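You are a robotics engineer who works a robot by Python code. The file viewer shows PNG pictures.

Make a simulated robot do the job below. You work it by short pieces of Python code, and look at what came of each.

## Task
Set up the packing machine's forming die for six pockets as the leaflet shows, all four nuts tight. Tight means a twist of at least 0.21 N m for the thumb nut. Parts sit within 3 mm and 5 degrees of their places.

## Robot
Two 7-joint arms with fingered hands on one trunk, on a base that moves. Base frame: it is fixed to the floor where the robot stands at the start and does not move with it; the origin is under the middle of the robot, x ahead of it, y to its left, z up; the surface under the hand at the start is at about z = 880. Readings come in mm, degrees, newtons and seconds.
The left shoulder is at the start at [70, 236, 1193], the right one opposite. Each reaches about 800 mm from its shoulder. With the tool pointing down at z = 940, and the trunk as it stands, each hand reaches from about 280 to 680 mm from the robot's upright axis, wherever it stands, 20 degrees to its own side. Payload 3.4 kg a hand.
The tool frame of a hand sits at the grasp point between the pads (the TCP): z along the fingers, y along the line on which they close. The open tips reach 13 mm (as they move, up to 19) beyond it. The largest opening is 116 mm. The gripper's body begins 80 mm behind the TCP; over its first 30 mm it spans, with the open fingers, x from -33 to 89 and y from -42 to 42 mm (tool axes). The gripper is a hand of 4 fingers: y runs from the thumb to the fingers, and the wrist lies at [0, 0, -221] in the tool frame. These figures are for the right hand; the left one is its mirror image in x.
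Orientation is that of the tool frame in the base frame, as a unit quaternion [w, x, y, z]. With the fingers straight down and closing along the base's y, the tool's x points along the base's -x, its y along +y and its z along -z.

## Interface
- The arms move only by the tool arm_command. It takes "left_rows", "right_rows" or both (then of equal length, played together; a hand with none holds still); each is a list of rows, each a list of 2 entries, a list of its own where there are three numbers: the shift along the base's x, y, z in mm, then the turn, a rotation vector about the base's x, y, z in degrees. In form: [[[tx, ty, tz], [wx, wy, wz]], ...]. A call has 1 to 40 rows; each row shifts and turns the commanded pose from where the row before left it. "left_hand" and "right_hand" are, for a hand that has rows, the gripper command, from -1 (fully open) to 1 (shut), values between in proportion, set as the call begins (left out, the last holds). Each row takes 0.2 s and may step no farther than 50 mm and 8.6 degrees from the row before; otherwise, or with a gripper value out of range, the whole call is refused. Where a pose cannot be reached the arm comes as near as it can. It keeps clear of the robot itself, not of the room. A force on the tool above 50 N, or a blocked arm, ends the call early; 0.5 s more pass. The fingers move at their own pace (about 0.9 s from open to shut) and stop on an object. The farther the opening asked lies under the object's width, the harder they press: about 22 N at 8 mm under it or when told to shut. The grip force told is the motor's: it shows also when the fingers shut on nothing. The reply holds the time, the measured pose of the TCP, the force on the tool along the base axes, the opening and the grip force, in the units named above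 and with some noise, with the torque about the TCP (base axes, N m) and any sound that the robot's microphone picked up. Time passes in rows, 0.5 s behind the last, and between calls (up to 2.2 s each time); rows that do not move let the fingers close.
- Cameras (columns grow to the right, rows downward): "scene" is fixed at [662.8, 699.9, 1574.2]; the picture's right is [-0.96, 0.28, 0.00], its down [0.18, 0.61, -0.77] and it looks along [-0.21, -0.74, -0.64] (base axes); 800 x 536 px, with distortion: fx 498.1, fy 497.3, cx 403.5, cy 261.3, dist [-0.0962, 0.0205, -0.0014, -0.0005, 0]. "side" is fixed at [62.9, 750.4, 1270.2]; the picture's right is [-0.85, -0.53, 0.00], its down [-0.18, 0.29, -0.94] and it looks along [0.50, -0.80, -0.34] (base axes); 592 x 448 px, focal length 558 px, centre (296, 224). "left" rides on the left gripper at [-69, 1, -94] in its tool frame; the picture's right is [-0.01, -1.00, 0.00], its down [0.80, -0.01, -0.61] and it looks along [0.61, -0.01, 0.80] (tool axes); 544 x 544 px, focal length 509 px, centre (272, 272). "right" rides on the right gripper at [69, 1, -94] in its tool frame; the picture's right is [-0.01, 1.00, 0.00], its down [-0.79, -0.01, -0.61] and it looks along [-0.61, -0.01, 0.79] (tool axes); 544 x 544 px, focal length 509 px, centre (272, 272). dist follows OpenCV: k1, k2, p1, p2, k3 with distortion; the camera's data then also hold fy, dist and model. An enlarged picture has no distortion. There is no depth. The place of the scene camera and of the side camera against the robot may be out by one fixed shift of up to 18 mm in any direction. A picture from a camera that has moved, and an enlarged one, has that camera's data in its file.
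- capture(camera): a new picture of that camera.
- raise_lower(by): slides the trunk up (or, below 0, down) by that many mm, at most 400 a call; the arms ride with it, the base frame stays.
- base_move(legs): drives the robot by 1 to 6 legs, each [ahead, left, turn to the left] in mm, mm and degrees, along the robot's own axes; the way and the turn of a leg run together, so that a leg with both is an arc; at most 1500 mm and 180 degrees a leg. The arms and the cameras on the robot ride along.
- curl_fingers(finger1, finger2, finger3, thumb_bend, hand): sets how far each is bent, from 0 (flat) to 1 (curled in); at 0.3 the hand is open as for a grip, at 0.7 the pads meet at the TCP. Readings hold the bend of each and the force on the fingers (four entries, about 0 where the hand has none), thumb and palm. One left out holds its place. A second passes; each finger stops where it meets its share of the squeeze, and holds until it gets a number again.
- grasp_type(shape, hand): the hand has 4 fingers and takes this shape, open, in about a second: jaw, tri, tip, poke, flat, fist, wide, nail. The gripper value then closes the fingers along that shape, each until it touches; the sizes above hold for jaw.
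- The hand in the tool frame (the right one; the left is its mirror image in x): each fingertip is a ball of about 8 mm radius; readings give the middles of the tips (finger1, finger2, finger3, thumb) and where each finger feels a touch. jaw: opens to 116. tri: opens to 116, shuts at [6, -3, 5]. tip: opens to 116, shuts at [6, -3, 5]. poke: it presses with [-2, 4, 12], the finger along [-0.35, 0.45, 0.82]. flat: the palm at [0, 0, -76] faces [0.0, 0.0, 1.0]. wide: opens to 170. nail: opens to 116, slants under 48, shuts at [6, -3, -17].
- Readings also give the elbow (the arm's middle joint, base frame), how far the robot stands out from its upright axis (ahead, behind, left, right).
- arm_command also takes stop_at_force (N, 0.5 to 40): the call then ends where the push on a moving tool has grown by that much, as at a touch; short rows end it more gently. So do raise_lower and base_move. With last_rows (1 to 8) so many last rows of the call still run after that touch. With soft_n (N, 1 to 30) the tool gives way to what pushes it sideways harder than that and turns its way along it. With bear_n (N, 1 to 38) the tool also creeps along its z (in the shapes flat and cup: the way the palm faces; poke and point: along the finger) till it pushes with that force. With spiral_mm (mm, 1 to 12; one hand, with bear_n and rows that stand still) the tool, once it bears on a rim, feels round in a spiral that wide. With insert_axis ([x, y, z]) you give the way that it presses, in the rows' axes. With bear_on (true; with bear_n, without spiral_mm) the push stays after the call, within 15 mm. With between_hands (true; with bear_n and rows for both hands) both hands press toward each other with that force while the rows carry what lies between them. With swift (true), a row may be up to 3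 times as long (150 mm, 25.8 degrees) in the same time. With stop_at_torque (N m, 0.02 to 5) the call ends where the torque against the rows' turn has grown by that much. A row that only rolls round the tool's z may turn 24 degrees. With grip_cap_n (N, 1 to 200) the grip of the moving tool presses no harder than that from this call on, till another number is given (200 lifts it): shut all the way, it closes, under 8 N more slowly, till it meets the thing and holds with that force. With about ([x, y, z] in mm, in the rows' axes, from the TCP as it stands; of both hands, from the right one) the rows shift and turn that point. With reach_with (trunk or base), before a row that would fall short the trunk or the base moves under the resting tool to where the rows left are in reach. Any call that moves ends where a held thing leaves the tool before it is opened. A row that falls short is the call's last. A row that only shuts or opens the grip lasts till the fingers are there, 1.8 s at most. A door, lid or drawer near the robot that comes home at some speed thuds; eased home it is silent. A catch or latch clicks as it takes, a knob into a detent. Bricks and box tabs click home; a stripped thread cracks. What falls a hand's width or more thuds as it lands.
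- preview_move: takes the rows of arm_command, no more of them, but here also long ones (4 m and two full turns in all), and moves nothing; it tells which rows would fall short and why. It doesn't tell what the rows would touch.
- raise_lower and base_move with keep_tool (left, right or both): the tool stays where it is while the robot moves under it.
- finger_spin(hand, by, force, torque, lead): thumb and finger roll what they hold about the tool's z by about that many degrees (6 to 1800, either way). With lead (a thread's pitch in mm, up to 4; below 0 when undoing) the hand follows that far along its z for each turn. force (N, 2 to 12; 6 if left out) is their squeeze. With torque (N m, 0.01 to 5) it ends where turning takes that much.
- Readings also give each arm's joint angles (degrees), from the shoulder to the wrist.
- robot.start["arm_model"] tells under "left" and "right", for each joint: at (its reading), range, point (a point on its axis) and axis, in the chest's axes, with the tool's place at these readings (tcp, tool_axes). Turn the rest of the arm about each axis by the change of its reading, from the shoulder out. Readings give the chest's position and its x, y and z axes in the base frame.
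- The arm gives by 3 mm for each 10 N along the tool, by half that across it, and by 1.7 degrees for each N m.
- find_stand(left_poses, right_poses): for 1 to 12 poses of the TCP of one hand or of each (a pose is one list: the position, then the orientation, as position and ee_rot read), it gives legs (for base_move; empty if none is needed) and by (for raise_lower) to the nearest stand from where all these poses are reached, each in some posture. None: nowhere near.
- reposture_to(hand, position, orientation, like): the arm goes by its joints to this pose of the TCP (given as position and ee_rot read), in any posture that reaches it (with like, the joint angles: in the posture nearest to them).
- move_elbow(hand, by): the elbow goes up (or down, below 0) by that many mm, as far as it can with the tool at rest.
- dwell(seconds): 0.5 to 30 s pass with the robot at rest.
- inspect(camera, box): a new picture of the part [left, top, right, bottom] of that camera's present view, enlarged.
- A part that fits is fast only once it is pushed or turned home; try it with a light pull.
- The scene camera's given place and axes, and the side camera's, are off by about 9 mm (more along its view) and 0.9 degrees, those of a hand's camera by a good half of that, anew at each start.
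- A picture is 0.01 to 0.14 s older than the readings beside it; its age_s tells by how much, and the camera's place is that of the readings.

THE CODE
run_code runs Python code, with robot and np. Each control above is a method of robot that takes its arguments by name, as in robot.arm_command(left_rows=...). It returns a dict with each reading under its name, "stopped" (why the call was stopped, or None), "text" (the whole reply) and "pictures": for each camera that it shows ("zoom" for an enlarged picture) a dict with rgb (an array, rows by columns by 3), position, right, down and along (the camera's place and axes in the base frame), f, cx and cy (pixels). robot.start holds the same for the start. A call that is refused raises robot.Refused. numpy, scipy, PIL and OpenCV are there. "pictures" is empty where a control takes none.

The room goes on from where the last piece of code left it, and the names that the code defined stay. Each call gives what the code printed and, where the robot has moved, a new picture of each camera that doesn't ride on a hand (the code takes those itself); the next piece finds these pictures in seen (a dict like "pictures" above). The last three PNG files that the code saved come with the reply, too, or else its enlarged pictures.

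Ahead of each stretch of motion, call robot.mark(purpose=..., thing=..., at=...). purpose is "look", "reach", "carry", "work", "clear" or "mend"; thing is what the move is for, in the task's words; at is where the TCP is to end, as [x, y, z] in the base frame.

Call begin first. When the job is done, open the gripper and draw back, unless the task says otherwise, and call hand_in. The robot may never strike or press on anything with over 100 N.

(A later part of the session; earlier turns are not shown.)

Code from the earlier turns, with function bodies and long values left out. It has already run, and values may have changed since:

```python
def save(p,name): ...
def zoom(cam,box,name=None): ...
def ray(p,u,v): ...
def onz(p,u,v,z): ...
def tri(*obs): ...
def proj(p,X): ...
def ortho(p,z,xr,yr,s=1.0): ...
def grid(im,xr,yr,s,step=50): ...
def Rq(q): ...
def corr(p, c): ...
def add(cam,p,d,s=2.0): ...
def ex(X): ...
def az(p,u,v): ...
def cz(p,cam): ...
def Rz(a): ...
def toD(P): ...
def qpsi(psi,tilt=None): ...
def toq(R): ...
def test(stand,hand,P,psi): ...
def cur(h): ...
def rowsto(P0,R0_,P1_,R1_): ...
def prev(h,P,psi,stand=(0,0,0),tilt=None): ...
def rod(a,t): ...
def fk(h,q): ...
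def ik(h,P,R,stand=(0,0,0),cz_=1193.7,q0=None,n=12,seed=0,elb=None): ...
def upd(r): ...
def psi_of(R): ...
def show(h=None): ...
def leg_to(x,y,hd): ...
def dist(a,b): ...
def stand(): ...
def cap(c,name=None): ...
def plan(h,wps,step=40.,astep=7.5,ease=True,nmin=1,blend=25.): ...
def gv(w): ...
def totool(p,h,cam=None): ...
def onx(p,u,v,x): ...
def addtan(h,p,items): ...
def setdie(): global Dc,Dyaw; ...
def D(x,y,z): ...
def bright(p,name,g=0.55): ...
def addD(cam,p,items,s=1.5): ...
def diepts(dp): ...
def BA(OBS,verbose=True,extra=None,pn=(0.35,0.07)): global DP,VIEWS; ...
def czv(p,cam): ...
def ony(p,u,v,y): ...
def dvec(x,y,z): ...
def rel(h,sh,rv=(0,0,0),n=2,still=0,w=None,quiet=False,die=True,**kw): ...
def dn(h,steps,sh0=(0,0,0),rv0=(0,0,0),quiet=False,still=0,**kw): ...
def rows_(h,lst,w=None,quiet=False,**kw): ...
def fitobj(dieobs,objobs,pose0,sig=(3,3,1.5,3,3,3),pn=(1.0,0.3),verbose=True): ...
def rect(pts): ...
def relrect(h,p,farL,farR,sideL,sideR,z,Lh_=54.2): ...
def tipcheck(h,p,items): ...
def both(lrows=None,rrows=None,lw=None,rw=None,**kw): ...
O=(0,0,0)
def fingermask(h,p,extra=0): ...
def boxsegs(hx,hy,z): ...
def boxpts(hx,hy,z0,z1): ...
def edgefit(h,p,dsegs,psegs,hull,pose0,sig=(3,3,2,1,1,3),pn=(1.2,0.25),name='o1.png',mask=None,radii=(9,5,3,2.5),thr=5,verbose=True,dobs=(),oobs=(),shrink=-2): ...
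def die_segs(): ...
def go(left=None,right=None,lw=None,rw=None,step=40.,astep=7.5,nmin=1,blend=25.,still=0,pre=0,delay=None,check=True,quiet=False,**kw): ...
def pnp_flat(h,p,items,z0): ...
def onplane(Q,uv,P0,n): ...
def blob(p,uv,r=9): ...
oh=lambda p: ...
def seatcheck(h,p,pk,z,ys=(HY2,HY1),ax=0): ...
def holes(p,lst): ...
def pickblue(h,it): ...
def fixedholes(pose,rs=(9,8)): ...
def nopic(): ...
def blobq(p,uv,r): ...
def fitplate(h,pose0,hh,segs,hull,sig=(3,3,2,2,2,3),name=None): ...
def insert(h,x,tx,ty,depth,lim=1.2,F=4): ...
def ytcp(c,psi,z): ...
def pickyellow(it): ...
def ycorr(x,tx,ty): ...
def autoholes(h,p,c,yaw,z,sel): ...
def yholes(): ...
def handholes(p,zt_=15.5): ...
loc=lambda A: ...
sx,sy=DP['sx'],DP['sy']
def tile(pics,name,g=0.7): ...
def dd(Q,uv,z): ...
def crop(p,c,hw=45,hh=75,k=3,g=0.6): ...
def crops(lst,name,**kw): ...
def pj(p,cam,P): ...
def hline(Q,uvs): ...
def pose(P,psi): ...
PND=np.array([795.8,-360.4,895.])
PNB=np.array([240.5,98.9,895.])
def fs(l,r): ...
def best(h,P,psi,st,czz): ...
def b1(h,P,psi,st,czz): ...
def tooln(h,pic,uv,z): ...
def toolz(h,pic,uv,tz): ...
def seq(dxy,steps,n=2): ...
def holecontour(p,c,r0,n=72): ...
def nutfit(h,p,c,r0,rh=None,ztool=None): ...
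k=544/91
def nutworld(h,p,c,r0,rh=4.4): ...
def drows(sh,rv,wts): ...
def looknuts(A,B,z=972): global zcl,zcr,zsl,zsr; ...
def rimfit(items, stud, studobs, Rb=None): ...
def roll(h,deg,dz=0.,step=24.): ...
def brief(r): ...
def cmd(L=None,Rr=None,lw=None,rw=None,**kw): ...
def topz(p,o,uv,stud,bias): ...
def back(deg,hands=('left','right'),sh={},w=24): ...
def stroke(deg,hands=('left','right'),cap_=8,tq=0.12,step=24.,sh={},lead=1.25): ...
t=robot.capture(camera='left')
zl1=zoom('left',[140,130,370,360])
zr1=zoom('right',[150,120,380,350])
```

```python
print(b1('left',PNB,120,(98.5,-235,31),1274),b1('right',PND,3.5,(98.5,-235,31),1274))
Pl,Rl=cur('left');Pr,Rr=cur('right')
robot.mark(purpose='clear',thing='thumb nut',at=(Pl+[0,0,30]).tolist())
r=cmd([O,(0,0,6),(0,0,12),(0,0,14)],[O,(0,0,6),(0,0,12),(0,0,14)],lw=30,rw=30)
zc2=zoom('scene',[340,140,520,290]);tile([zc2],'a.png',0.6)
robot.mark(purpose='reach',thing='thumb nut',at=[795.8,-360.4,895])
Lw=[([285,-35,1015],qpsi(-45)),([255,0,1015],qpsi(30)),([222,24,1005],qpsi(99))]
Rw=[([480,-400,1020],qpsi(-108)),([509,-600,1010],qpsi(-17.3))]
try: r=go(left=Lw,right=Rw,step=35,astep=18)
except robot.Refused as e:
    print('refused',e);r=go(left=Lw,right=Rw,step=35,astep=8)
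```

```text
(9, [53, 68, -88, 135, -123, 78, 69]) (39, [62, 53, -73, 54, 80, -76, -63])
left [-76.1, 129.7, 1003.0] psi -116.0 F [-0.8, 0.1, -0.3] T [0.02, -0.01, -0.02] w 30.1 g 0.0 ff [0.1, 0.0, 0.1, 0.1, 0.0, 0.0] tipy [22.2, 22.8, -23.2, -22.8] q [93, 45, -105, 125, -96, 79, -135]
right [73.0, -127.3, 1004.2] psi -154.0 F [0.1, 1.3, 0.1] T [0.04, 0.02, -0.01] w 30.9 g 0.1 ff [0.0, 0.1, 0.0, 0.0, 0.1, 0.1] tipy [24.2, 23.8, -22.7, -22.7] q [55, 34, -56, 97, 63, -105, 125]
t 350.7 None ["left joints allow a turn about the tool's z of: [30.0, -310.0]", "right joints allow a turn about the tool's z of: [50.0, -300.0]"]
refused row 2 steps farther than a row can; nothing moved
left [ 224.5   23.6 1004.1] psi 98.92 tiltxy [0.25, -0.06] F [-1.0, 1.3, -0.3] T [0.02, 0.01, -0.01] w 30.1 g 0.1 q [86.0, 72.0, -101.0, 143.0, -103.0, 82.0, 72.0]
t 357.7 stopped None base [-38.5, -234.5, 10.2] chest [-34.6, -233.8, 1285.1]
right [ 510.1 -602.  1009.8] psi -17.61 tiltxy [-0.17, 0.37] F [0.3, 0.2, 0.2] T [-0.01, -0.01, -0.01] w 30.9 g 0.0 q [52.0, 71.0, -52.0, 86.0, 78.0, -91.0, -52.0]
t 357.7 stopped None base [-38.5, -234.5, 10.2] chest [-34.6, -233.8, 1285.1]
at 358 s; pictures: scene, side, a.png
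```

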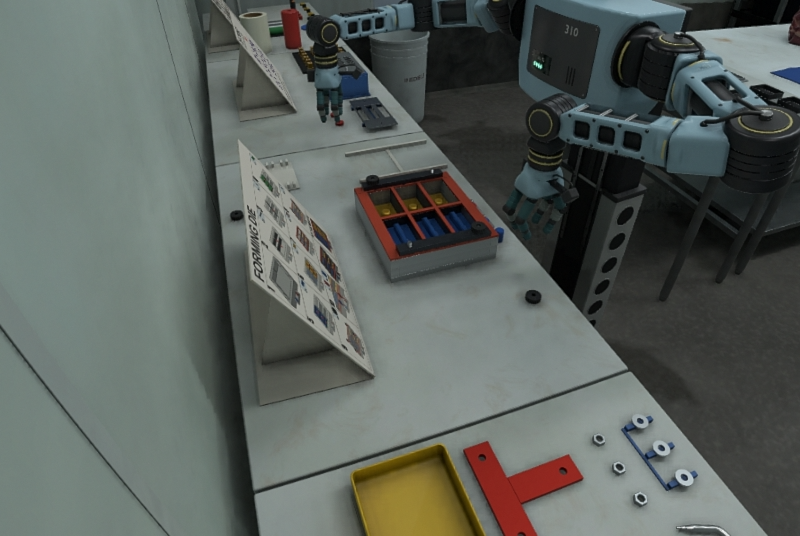

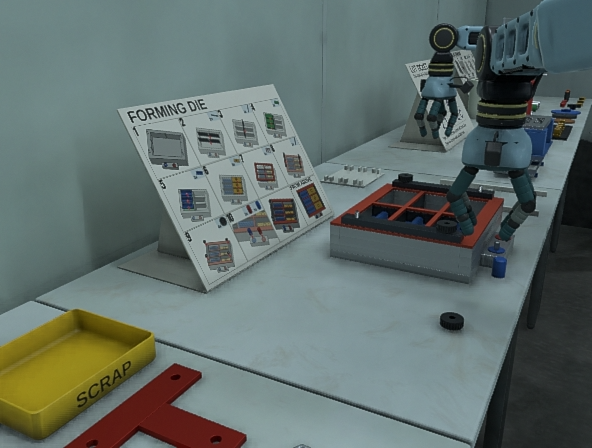

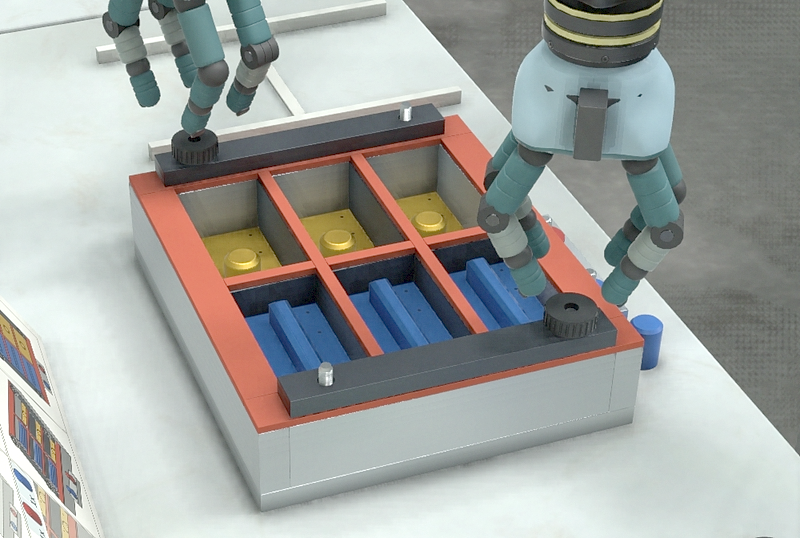

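```python
r=upd(robot.base_move(legs=[leg_to(98,-236,31)]));brief(r);show('left');show('right')
LG=cap('left');RG=cap('right');tile([LG,RG],'a.png',0.7)
```

```text
left [-114.8, 281.0, 1004.8] psi 120.0 F [0.1, 0.2, 0.4] T [0.01, 0.01, -0.02] w 30.1 g 0.1 ff [0.0, 0.0, 0.1, 0.0, 0.0, 0.0] tipy [22.2, 22.8, -23.2, -22.8] q [86, 71, -101, 143, -102, 82, 72]
right [346.2, -228.7, 1008.1] psi 3.3 F [0.2, 0.1, -0.3] T [-0.01, -0.02, 0.0] w 30.9 g 0.0 ff [0.1, 0.1, 0.0, 0.0, 0.0, 0.1] tipy [24.2, 23.8, -22.7, -22.7] q [52, 70, -52, 85, 78, -91, -52]
t 359.6 None []
left [ 252.4   99.1 1004.8] psi 120.00 tiltxy [-0.06, -0.1] F [0.1, 0.2, 0.4] T [0.01, 0.01, -0.02] w 30.1 g 0.1 q [86.0, 71.0, -101.0, 143.0, -102.0, 82.0, 72.0]
t 359.6 stopped None base [99.9, -236.2, 30.6] chest [102.8, -233.8, 1286.1]
right [ 743.8 -381.4 1008.1] psi 3.32 tiltxy [-0.58, 0.21] F [0.2, 0.1, -0.3] T [-0.01, -0.02, 0.0] w 30.9 g 0.0 q [52.0, 70.0, -52.0, 85.0, 78.0, -91.0, -52.0]
t 359.6 stopped None base [99.9, -236.2, 30.6] chest [102.8, -233.8, 1286.1]
at 360 s; pictures: scene, side, a.png
```

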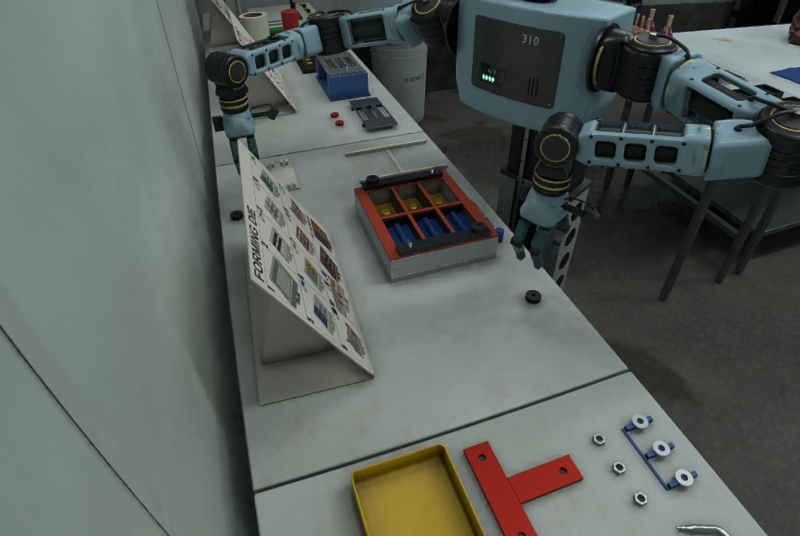

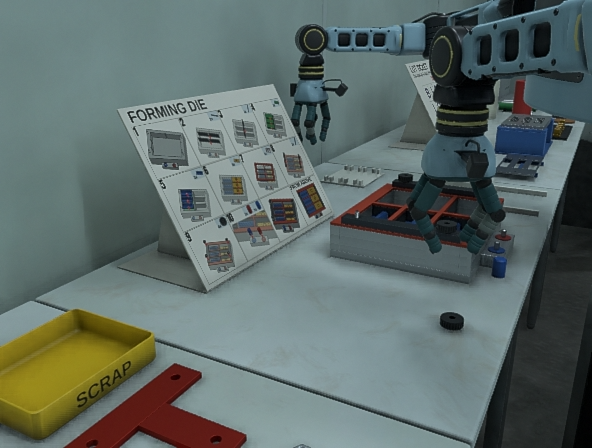

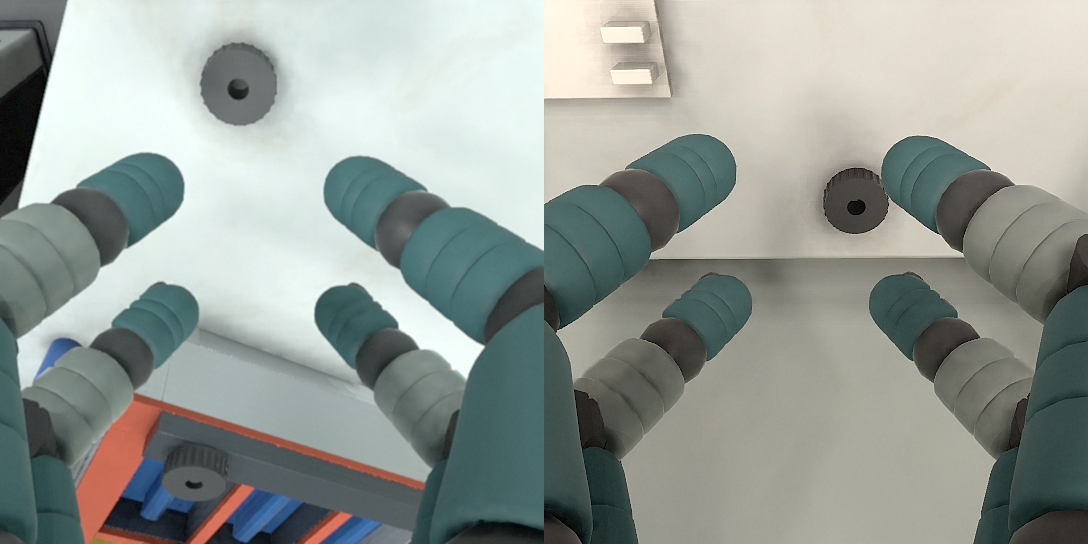

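```python
CPX={'left':(254.8,264.5),'right':(265,249.5)}
def fcentre(h,p):
    Q=cz(p,h);o,d=ray(Q,*CPX[h]);P,R=cur(h);zt_=R[:,2]
    dist={'left':None,'right':None}
    depth={'left':(94.3+4.47*0.795+2.31*-0.606*-1*-1),'right':94.3}[h]
    # point of the centre ray 1.5 mm beyond the TCP plane, from the camera's own pose
    t=(94.3+1.5-(o-np.array(p['position']))@zt_)/(d@zt_);return o+d*t
def toward(h,p,uv,z):
    c=fcentre(h,p);n=onz(cz(p,h),uv[0],uv[1],z);print(h,'nut',n.round(1),'finger centre',c.round(1),'TCP',cur(h)[0]);return n-c
dl=toward('left',LG,(238,89),893.9);dr=toward('right',RG,(856.5-544,207),893.9)
Pl,Rl=cur('left');Pr,Rr=cur('right')
r=go(left=[([Pl[0]+dl[0],Pl[1]+dl[1],960],qpsi(120)),([Pl[0]+dl[0],Pl[1]+dl[1],917],qpsi(120))],right=[([Pr[0]+dr[0]-6,Pr[1]+dr[1]-3,960],qpsi(3.5)),([Pr[0]+dr[0],Pr[1]+dr[1],917],qpsi(3.5))],step=25)
LG=cap('left');RG=cap('right');tile([LG,RG],'a.png',0.7)
```

```text
left nut [239.8  99.6 893.9] finger centre [ 251.6   98.8 1002.5] TCP [ 252.4   99.1 1004.8]
right nut [ 794.  -359.4  893.9] finger centre [ 741.1 -382.8 1006.9] TCP [ 743.8 -381.4 1008.1]
left [238.4  99.  915. ] psi 120.00 tiltxy [-0.06, -0.1] F [0.9, 0.6, 0.7] T [-0.01, -0.01, -0.02] w 30.1 g 0.0 q [74.0, 69.0, -109.0, 137.0, -120.0, 72.0, 73.0]
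t 361.4 stopped None base [99.9, -236.3, 30.6] chest [102.9, -234.5, 1286.3]
right [ 794.8 -358.6  916.8] psi 3.44 tiltxy [0.45, 0.13] F [0.2, -0.5, -0.5] T [0.01, 0.0, 0.01] w 30.9 g 0.1 q [54.0, 52.0, -55.0, 58.0, 69.0, -82.0, -62.0]
t 361.4 stopped None base [99.9, -236.3, 30.6] chest [102.9, -234.5, 1286.3]
at 361 s; pictures: scene, side, a.png
```

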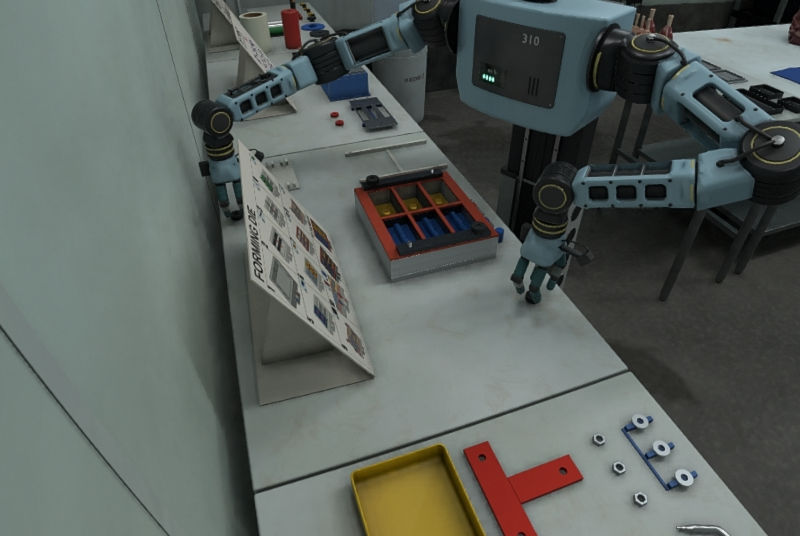

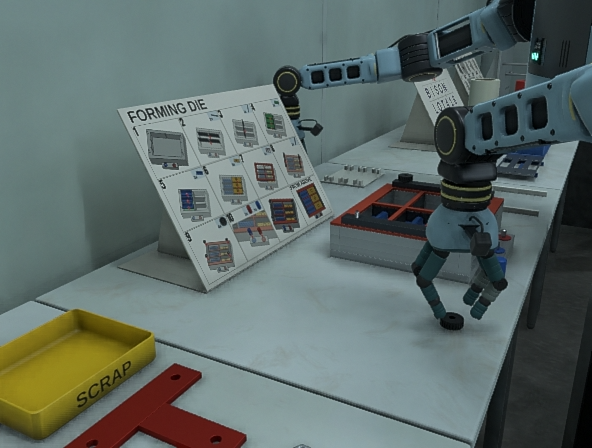

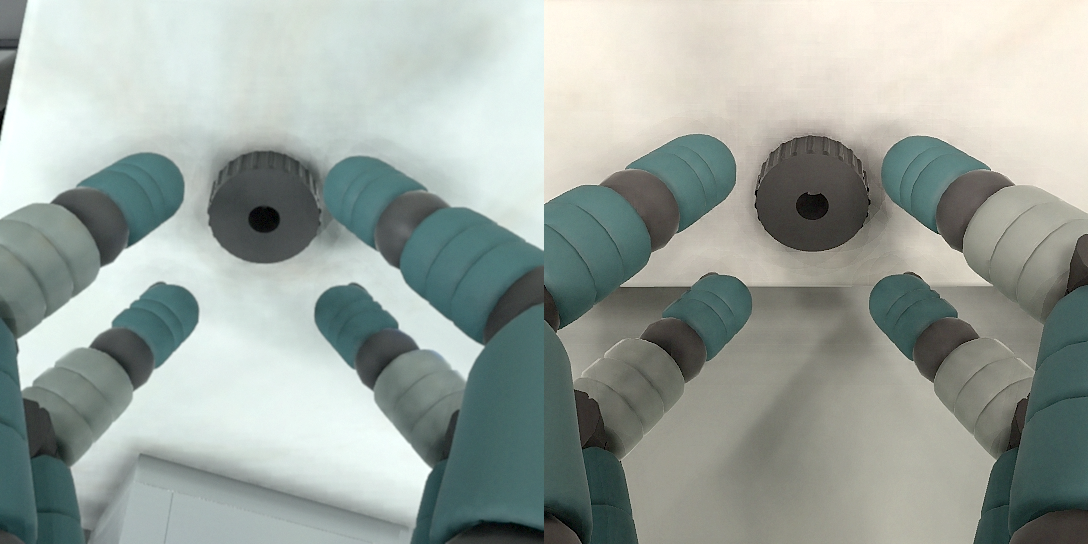

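```python
dl=toward('left',LG,(264,218),893.9);dr=toward('right',RG,(812-544,205.5),893.9);print(dl,dr)
def down(d,extra=0.):
    w=np.array([5,5,4.5,3,2,1.2]);w=w/w.sum()*(d[2]-extra)
    return [((d[0]*0.85/2,d[1]*0.85/2,z) if i<2 else (0,0,z)) for i,z in enumerate(w)]
r=cmd(down(dl,0.3),down(dr,0.3),stop_at_force=3)
LG=cap('left');RG=cap('right');tile([LG,RG],'a.png',0.7)
```

```text
left nut [239.6 100.8 893.9] finger centre [238.4  99.2 913.9] TCP [238.4  99.  915. ]
right nut [ 794.1 -360.2  893.9] finger centre [ 791.7 -360.7  917.5] TCP [ 794.8 -358.6  916.8]
[  1.3   1.6 -20. ] [  2.4   0.6 -23.6]
left [-127.4, 283.2, 896.8] psi 120.0 F [-0.1, 0.4, 0.0] T [0.0, -0.01, 0.01] w 30.1 g 0.1 ff [0.0, 0.0, 0.1, 0.1, 0.0, 0.1] tipy [22.2, 22.8, -23.2, -22.8] q [72, 67, -110, 134, -122, 70, 73]
right [400.1, -208.6, 894.5] psi 3.6 F [-0.1, -0.1, 0.7] T [-0.01, 0.02, 0.0] w 30.8 g 0.0 ff [0.1, 0.1, 0.0, 0.0, 0.9, 0.0] tipy [24.2, 23.8, -22.7, -22.7] q [53, 50, -56, 53, 68, -79, -64]
t 363.0 None ["left joints allow a turn about the tool's z of: [250.0, -100.0]", "right joints allow a turn about the tool's z of: [240.0, -110.0]"]
at 363 s; pictures: scene, side, a.png
```

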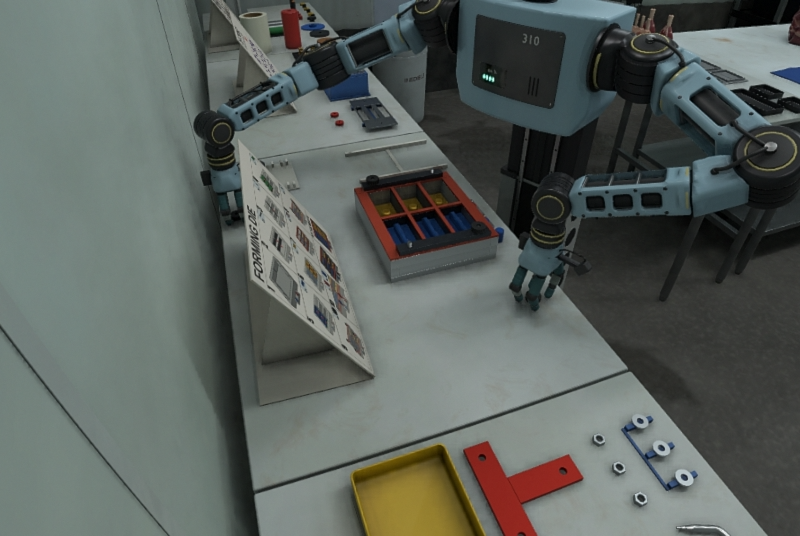

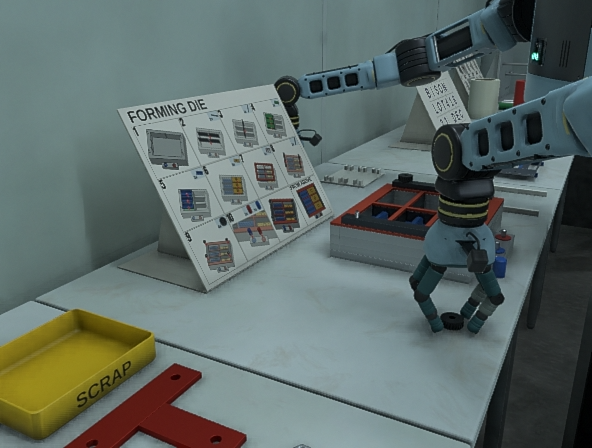

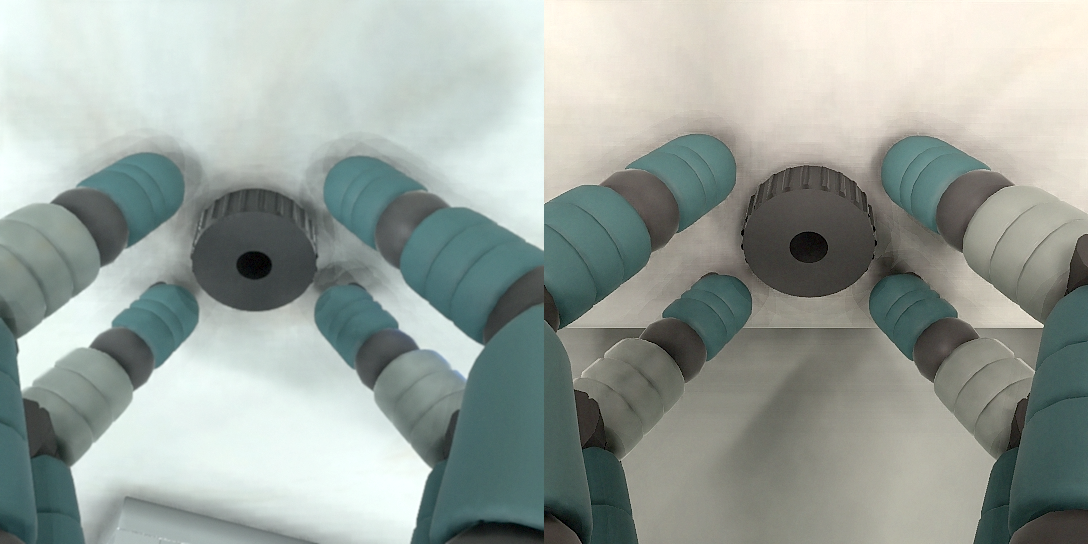

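```python
r=cmd([(0,0,-1.2),O,O,O],[(0,0,0.4),O,O,O],lw=0,rw=0,grip_cap_n=8)
robot.mark(purpose='carry',thing='thumb nut',at=D(-sx,-sy,980).tolist())
r=cmd([O,(0,0,4),(0,0,10),(0,0,14)],[O,(0,0,4),(0,0,10),(0,0,14)])
zl1=zoom('left',[140,130,370,360]);zr1=zoom('right',[150,120,380,350]);tile([zl1,zr1],'c.png',0.55)
```

```text
left [-128.8, 285.1, 894.7] psi 120.0 F [-0.2, -0.2, -0.1] T [0.02, 0.0, 0.01] w 3.7 g 8.2 ff [3.5, 3.0, 3.1, 0.0, 3.2, 0.0] tipy [10.2, 10.6, -8.4, -9.3] q [71, 67, -110, 134, -122, 70, 73]
right [401.3, -208.8, 894.7] psi 3.6 F [0.6, -1.5, 3.4] T [-0.03, 0.04, -0.01] w 0.0 g 0.1 ff [1.3, 1.5, 0.8, 0.0, 4.1, 0.1] tipy [8.9, 11.3, -11.0, -6.8] q [53, 50, -56, 53, 68, -79, -64]
t 364.4 None ["left joints allow a turn about the tool's z of: [250.0, -100.0]", "right joints allow a turn about the tool's z of: [240.0, -110.0]"]
left [-127.3, 283.4, 921.8] psi 120.0 F [0.5, 0.1, -0.5] T [-0.01, 0.0, 0.0] w 3.8 g 7.7 ff [10.1, 0.0, 12.0, 0.0, 4.0, 0.1] tipy [7.3, 6.4, -4.3, -6.7] q [77, 70, -110, 138, -118, 73, 72]
right [401.4, -208.3, 921.3] psi 3.6 F [-1.3, 0.4, -0.1] T [0.01, 0.02, -0.01] w 0.0 g 6.0 ff [6.6, 7.3, 8.4, 0.0, 9.3, 0.0] tipy [3.7, 4.7, -5.6, -2.2] q [54, 52, -55, 58, 69, -83, -62]
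t 366.6 None ["left joints allow a turn about the tool's z of: [250.0, -100.0]", "right joints allow a turn about the tool's z of: [240.0, -110.0]"]
at 367 s; pictures: scene, side, c.png
```

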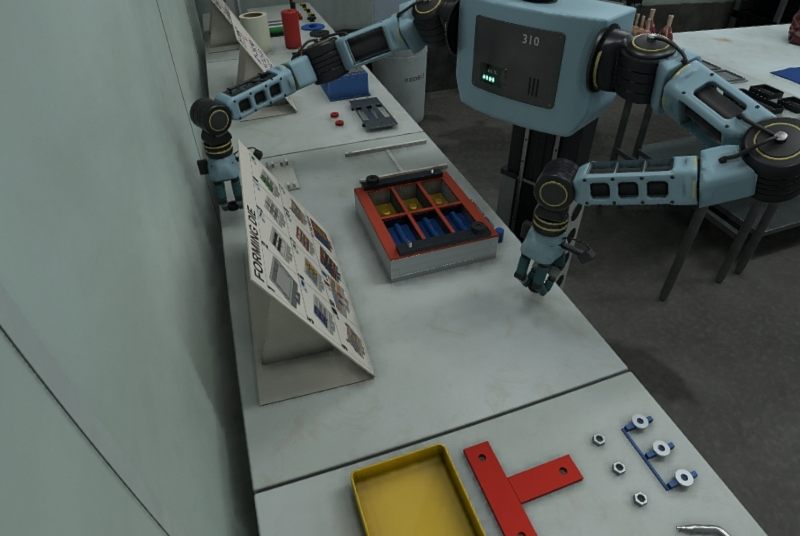

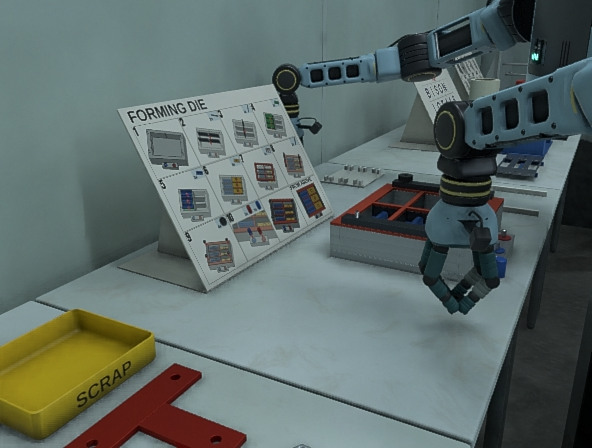

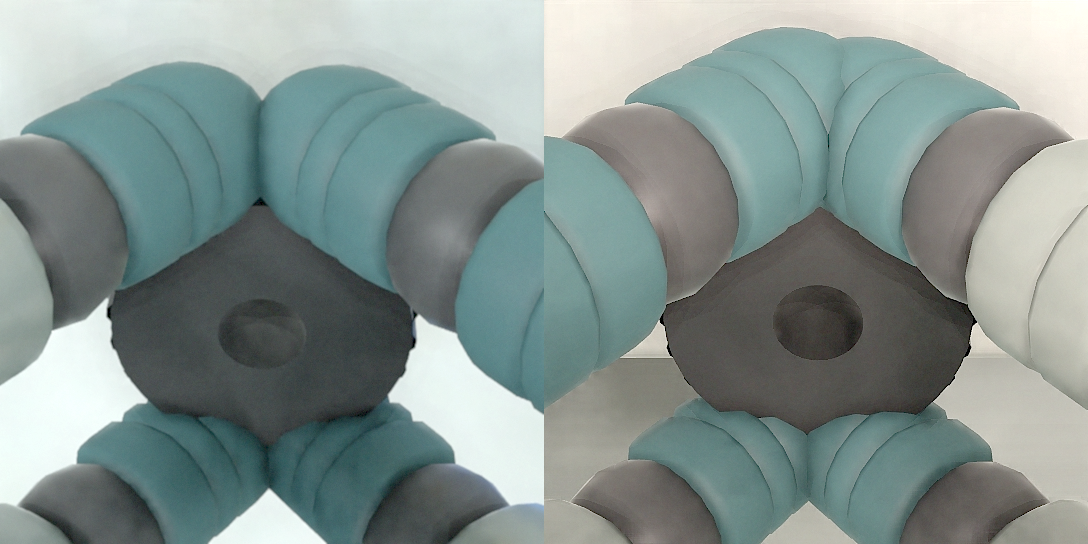

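```python
Pl,Rl=cur('left');Pr,Rr=cur('right')
r=go(left=[([265,85,980],qpsi(130)),([350,30,1005],qpsi(160))],right=[([760,-356,975],qpsi(15)),([570,-340,1005],qpsi(75))],step=35,astep=8)
r=upd(robot.base_move(legs=[leg_to(-42,-228,10)],keep_tool='both'));brief(r);show('left')
r=go(left=[(D(sx,sy,1003),qpsi(190))],right=[(D(-sx,-sy,1003),qpsi(152))],step=30,astep=8)
LG=cap('left');RG=cap('right');tile([LG,RG],'c.png',0.6)
zl2=zoom('left',[205,225,296,316]);zr2=zoom('right',[220,211,311,302])
cl,nl=nutworld('left',zl2,((250.8-205)*k,(271-225)*k),18.6*k)
cr,nr=nutworld('right',zr2,((266-220)*k,(256.4-211)*k),19*k)
def looknuts(A,B,hh=70,hw=80):
    global zsl,zsr,zcl,zcr
    out=[]
    for P in (A,B):
        s=pj(seen['side'],'side',P);c=pj(seen['scene'],'scene',P)
        a=zoom('side',[int(s[0])-49,int(s[1])-37,int(s[0])+50,int(s[1])+38]);b=zoom('scene',[int(c[0])-66,int(c[1])-44,int(c[0])+67,int(c[1])+45]);out+=[a,b]
    zsl,zcl,zsr,zcr=out
    crops([(zsl,pj(zsl,'side',A)),(zcl,pj(zcl,'scene',A))],'a.png',hw=hw,hh=hh,g=0.5)
    crops([(zsr,pj(zsr,'side',B)),(zcr,pj(zcr,'scene',B))],'b.png',hw=hw,hh=hh,g=0.5)
looknuts(D(sx,sy,982),D(-sx,-sy,982),hh=100)
```

```text
left [ 349.    29.5 1005.4] psi 160.08 tiltxy [0.0, -0.0] F [-0.9, -0.2, -0.4] T [-0.02, -0.02, 0.0] w 3.8 g 7.9 q [86.0, 42.0, -96.0, 126.0, -98.0, 85.0, 123.0]
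t 369.6 stopped None base [99.9, -236.3, 30.6] chest [101.2, -235.0, 1277.4]
right [ 569.4 -341.6 1005.8] psi 74.89 tiltxy [-0.3, 0.2] F [0.3, 0.4, -0.4] T [0.01, 0.02, -0.01] w 0.0 g 8.0 q [44.0, 89.0, -54.0, 130.0, 84.0, -83.0, -93.0]
t 369.6 stopped None base [99.9, -236.3, 30.6] chest [101.2, -235.0, 1277.4]
left [-20.3, 205.9, 1005.9] psi 159.6 F [-0.4, 0.2, -0.2] T [0.0, 0.0, 0.01] w 3.8 g 8.5 ff [9.7, 0.0, 11.3, 0.0, 0.1, 0.0] tipy [7.0, 6.4, -4.3, -6.7] q [86, 52, -94, 113, -95, 85, 120]
right [173.4, -180.4, 1006.4] psi 74.7 F [0.0, -0.1, -0.7] T [-0.01, 0.02, 0.02] w 0.0 g 8.3 ff [13.0, 12.7, 12.9, 0.1, 13.1, 0.1] tipy [3.3, 2.6, -3.8, -3.6] q [68, 30, -60, 68, 66, -98, -124]
t 373.0 None []
left [ 351.3   29.9 1005.9] psi 159.61 tiltxy [-0.25, -0.07] F [-0.4, 0.2, -0.2] T [0.0, 0.0, 0.01] w 3.8 g 8.5 q [86.0, 52.0, -94.0, 113.0, -95.0, 85.0, 120.0]
t 373.0 stopped None base [-44.8, -231.1, 10.4] chest [-39.5, -227.8, 1276.6]
left [ 449.4  -41.5 1002.8] psi -170.13 tiltxy [0.13, -0.22] F [0.3, 0.3, -0.2] T [-0.02, 0.04, 0.03] w 3.8 g 8.6 q [84.0, 27.0, -91.0, 84.0, -95.0, 85.0, 147.0]
t 375.9 stopped None base [-44.7, -231.2, 10.4] chest [-38.7, -226.5, 1277.6]
right [ 317.  -305.2 1002.4] psi 152.23 tiltxy [-0.08, 0.14] F [0.1, -0.2, 0.0] T [0.0, -0.01, -0.01] w 0.0 g 8.1 q [55.0, 49.0, -66.0, 132.0, 71.0, -101.0, -155.0]
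t 375.9 stopped None base [-44.7, -231.2, 10.4] chest [-38.7, -226.5, 1277.6]
left top(die) [  72.8  125.6 1004.1] bottom [ 72.6 125.7 990.7] up-axis lean (die x,y) deg [ 0.9 -0.4] TCP [  73.2  128.6 1002.8]
right top(die) [ -73.4 -129.5 1002.6] bottom [ -73.8 -129.1  989.2] up-axis lean (die x,y) deg [ 1.4 -1.9] TCP [ -75.1 -126.5 1002.4]
[(216, 125), (320, 170)]
[(213, 125), (320, 172)]
at 376 s; pictures: scene, side, c.png, a.png, b.png
```

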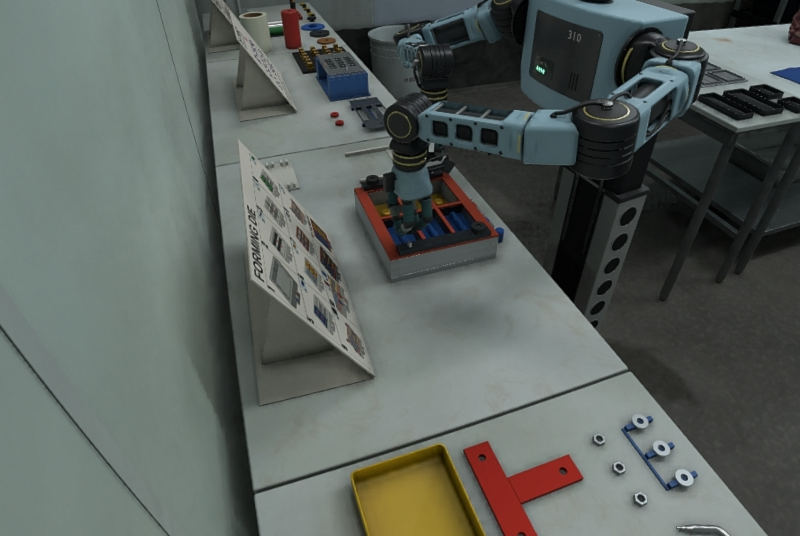

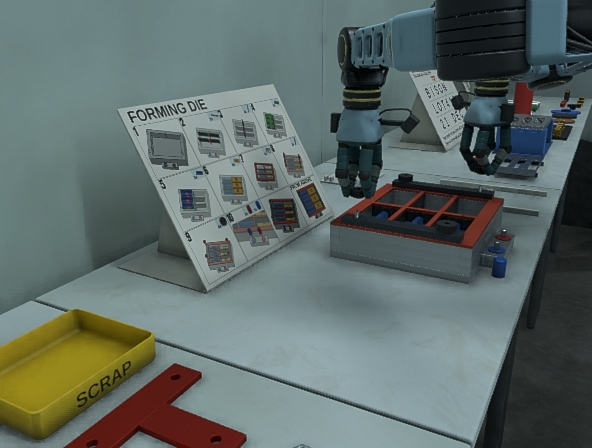

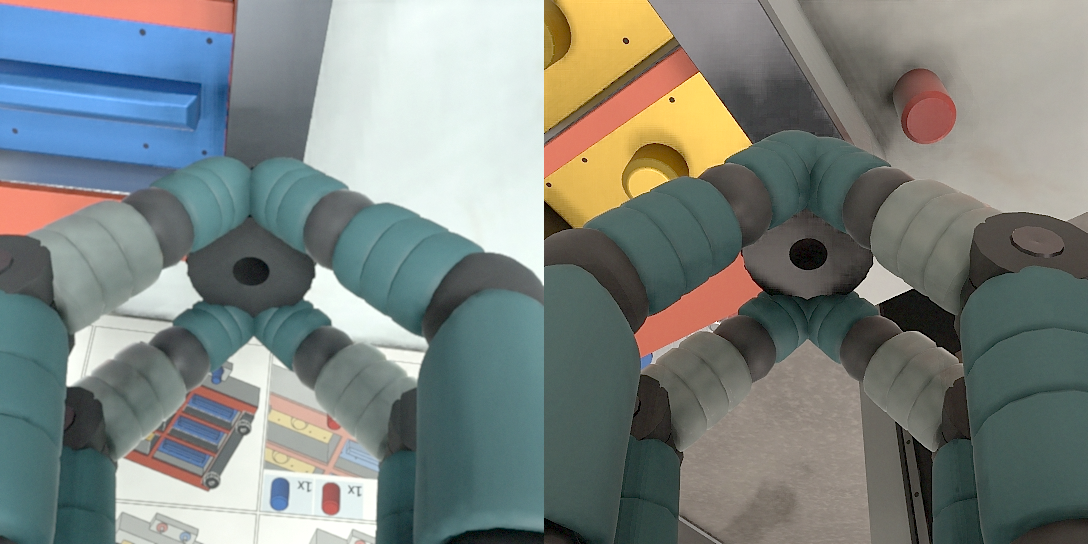

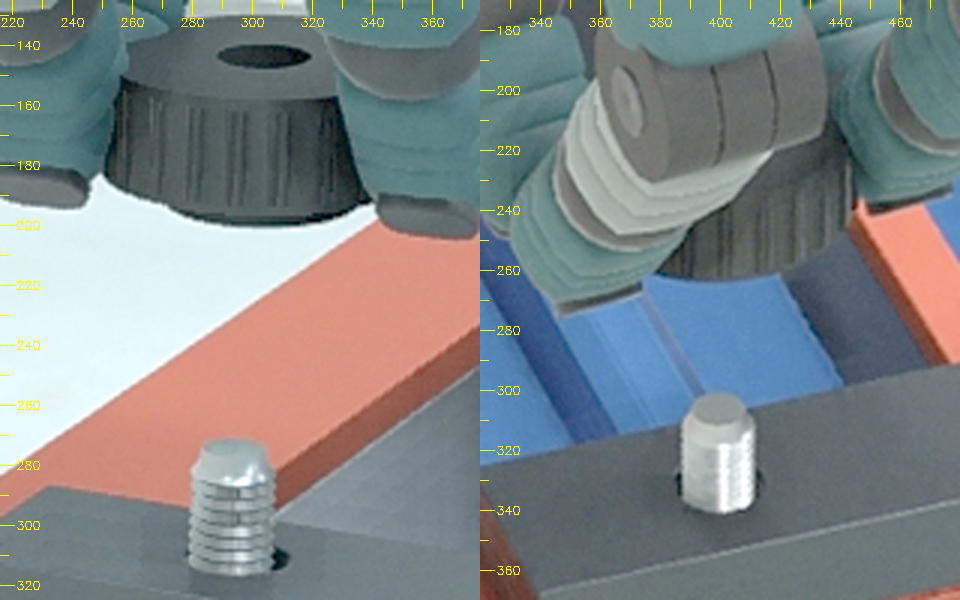

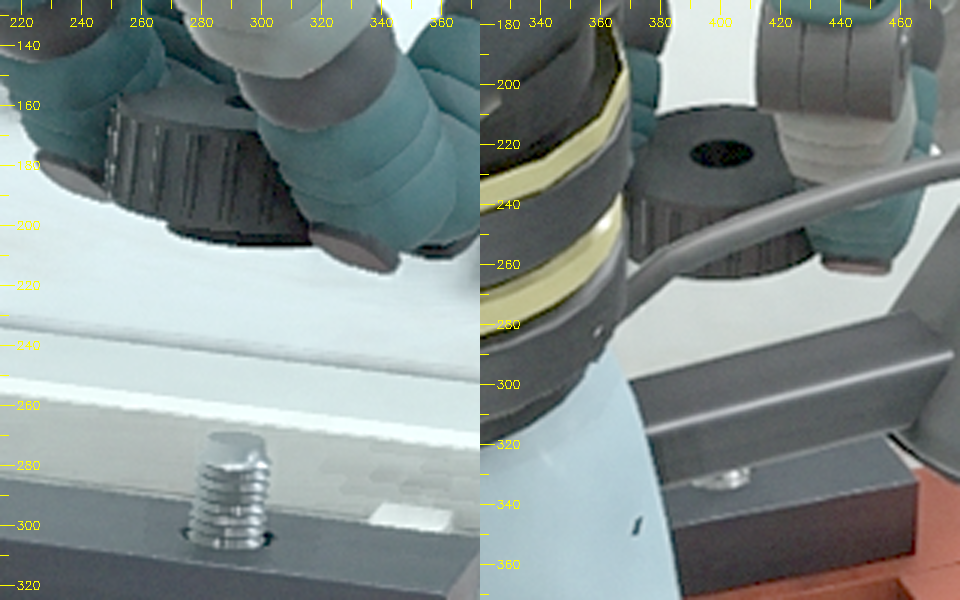

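```python
def offs(stud,obs):
    # obs: (cam,pic,origin,xoff,(stud uv,z),[(uv,lateral mm of that point from the nut's axis)])
    A=[];b=[]
    for cam,p,o,xo,(suv,sz),items in obs:
        Q=cz(p,cam);f=lambda uv:np.array([o[0]+(uv[0]-xo)/3,o[1]+uv[1]/3])
        bias=proj(Q,np.array([D(stud[0],stud[1],sz)]))[0]-f(suv)
        for uv,lat in items:
            oo,d=ray(Q,*(f(uv)+bias));d2=d[:2]/np.linalg.norm(d[:2]);n=np.array([d2[1],-d2[0]])
            A.append(n);b.append(n@oo[:2]-lat)
            c=D(stud[0],stud[1],0)[:2];t=((c-oo[:2])@d2)/np.linalg.norm(d[:2]);print('  ',cam,'lateral',round(b[-1]-n@c,2),'z',round((oo+t*d)[2],1))
    x=np.linalg.lstsq(np.array(A),np.array(b),rcond=None)[0];e=toD([x[0],x[1],0])[:2]-stud;print('offset(die)',e.round(2));return e
el=offs(np.array([sx,sy]),[('side',zsl,(216,125),0,((233.5,449),966.3),[((264,56),0)]),('scene',zcl,(320,170),480,((718.5,408),966.3),[((857,160),15)])])
er=offs(np.array([-sx,-sy]),[('side',zsr,(213,125),0,((236,438),966.3),[((224,102),-4.4),((110,150),-15)]),('scene',zcr,(320,172),480,((722,473),955.3),[((722.5,153.5),0)])])
print('red cap',onz(cz(RG,'right'),929-544,117,909).round(1))
```

```text
side lateral 1.69 z 1004.5
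   scene lateral -0.09 z 1000.1
offset(die) [-0.8 -2.4]
   side lateral -0.45 z 1003.1
   side lateral -0.94 z 997.1
   scene lateral -1.22 z 1003.6
offset(die) [ 0.9 -1. ]
red cap [ 294.8 -345.5  909. ]
at 376 s; pictures: none, as the robot has not moved
```

```python
r=cmd(drows((1.1,2.2,-21.5),(0,0,0),[3,4,3,1.5]),drows((-1.1,1.3,-20.5),(-1.2,-0.9,0),[3,4,3,1.5]))
looknuts(D(sx,sy,972),D(-sx,-sy,972),hh=75)
zl2=zoom('left',[205,225,296,316]);zr2=zoom('right',[220,211,311,302])
cl,nl=nutworld('left',zl2,((250.8-205)*k,(271-225)*k),18.6*k)
cr,nr=nutworld('right',zr2,((264.5-220)*k,(255-211)*k),19*k)
```

```text
left [75.1, 128.8, 981.5] psi -170.1 F [0.4, 0.5, -0.7] T [0.0, 0.0, 0.0] w 3.8 g 8.0 ff [9.5, 0.1, 11.1, 0.0, 0.0, 0.0] tipy [7.0, 6.4, -4.3, -6.7] q [82, 26, -92, 82, -96, 83, 146]
right [-76.9, -126.3, 982.7] psi 152.0 F [0.3, 0.8, -0.1] T [-0.04, -0.02, 0.0] w 0.0 g 7.8 ff [13.2, 12.8, 13.2, 0.0, 13.2, 0.0] tipy [3.3, 2.6, -2.7, -1.7] q [54, 48, -69, 131, 67, -100, -155]
t 377.7 None ["left joints allow a turn about the tool's z of: [310.0, -30.0]", "right joints allow a turn about the tool's z of: [330.0, -20.0]"]
[(215, 148), (320, 196)]
[(216, 150), (320, 196)]
left top(die) [ 74.5 127.8 982.6] bottom [ 74.2 127.8 969.2] up-axis lean (die x,y) deg [ 1.  -0.3] TCP [ 75.1 128.8 981.5]
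right top(die) [ -75.1 -127.7  983. ] bottom [ -75.1 -127.4  969.7] up-axis lean (die x,y) deg [ 0.3 -1. ] TCP [ -76.9 -126.3  982.7]
at 378 s; pictures: scene, side, a.png, b.png
```

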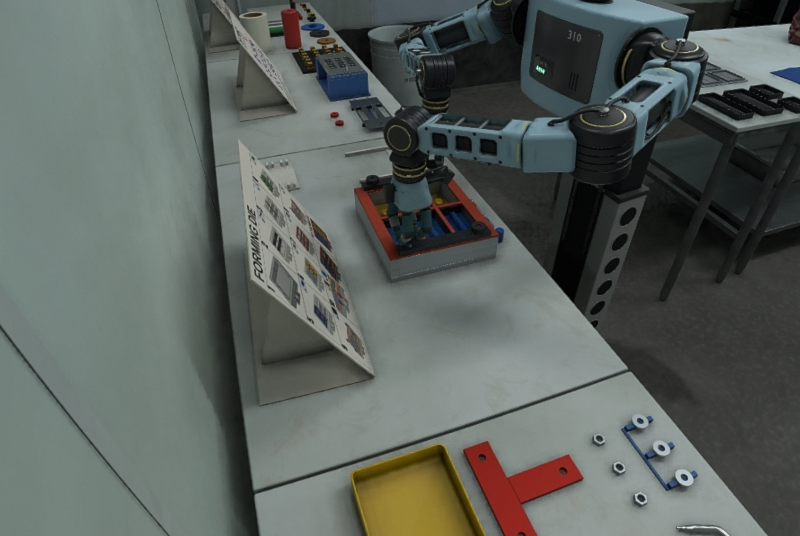

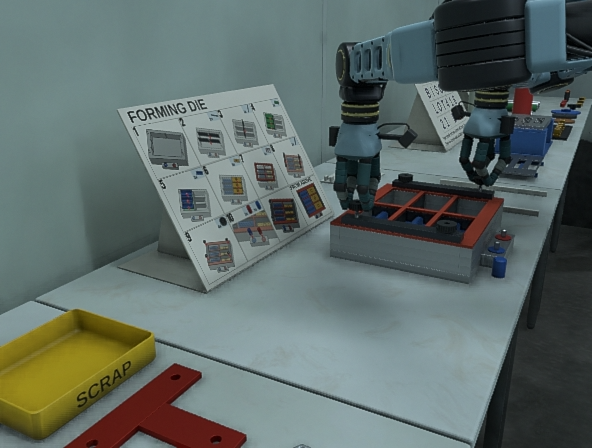

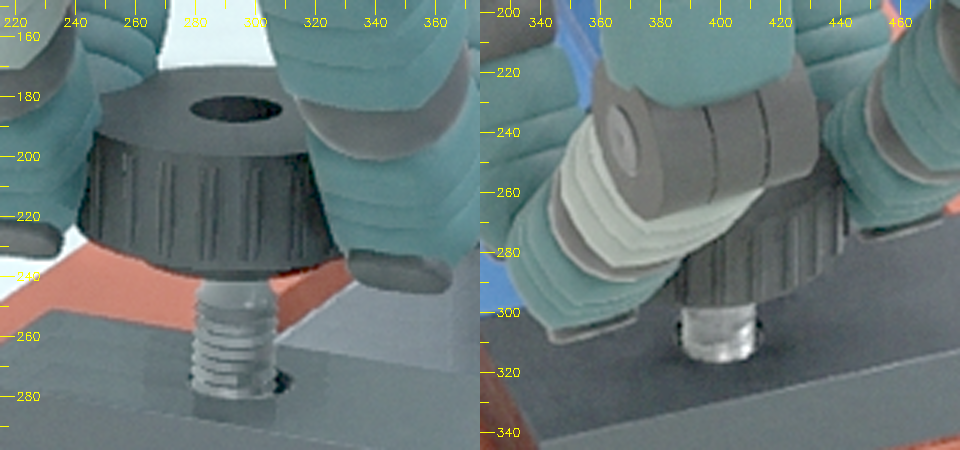

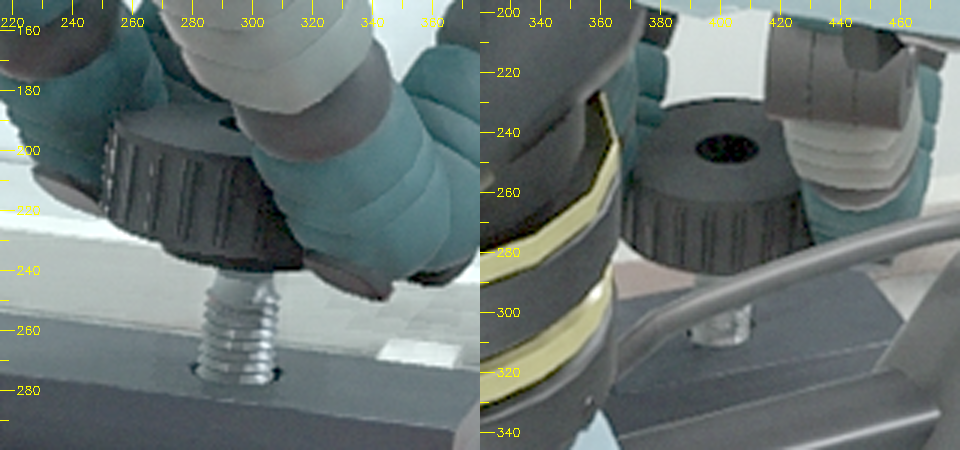

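```python
el=offs(np.array([sx,sy]),[('side',zsl,(215,148),0,((236.5,272),966.3),[((236.3,108.5),0)]),('scene',zcl,(320,196),480,((719,330),955.3),[((851,185),15)])])
er=offs(np.array([-sx,-sy]),[('side',zsr,(216,150),0,((236,372),955.3),[((219,123),-4.4),((104,180),-15)]),('scene',zcr,(320,196),480,((721,329),955.3),[((727,148),0)])])
```

```text
side lateral -0.48 z 982.3
   scene lateral -0.58 z 975.6
offset(die) [ 0.6 -0.1]
   side lateral -0.04 z 982.8
   side lateral -0.61 z 975.6
   scene lateral 0.07 z 982.9
offset(die) [0.2 0.7]
at 378 s; pictures: none, as the robot has not moved
```

```python
r=cmd([(-0.2,0,-1.2)]+[(0,0,-1.0)]*4+[(0,0,-0.7)]*4,[(0,-0.3,-1.3)]+[(0,0,-1.1)]*4+[(0,0,-0.7)]*4,stop_at_force=3)
looknuts(D(sx,sy,972),D(-sx,-sy,972),hh=75)
zl1=zoom('left',[140,130,370,360]);zr1=zoom('right',[150,120,380,350]);tile([zl1,zr1],'c.png',0.55)
```

```text
left [74.2, 130.5, 973.9] psi -170.2 F [-3.4, -0.4, -3.2] T [0.0, -0.05, 0.04] w 3.7 g 8.2 ff [10.6, 0.0, 10.9, 0.0, 5.1, 0.1] tipy [7.0, 6.4, -4.3, -6.7] q [82, 26, -93, 82, -96, 82, 146]
right [-77.1, -126.3, 974.8] psi 152.0 F [0.9, 0.8, -2.5] T [-0.02, -0.04, -0.01] w 0.0 g 8.5 ff [16.6, 13.3, 15.8, 0.1, 13.1, 0.1] tipy [3.3, 2.6, -3.9, -3.1] q [53, 49, -70, 131, 65, -99, -156]
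t 380.2 stopped in row 9 (right hand): the force on the tool changed by as much as was asked; the commanded pose now lies on the row's line, as far along as the tool got ["left joints allow a turn about the tool's z of: [310.0, -30.0]", "right joints allow a turn about the tool's z of: [330.0, -20.0]", "stopped in row 9 (right hand): the force on the tool changed by as much as was asked; the commanded pose now lies on the row's line, as far along as the tool got"]
[(215, 148), (320, 196)]
[(216, 150), (320, 196)]
at 380 s; pictures: scene, side, a.png, b.png, c.png
```

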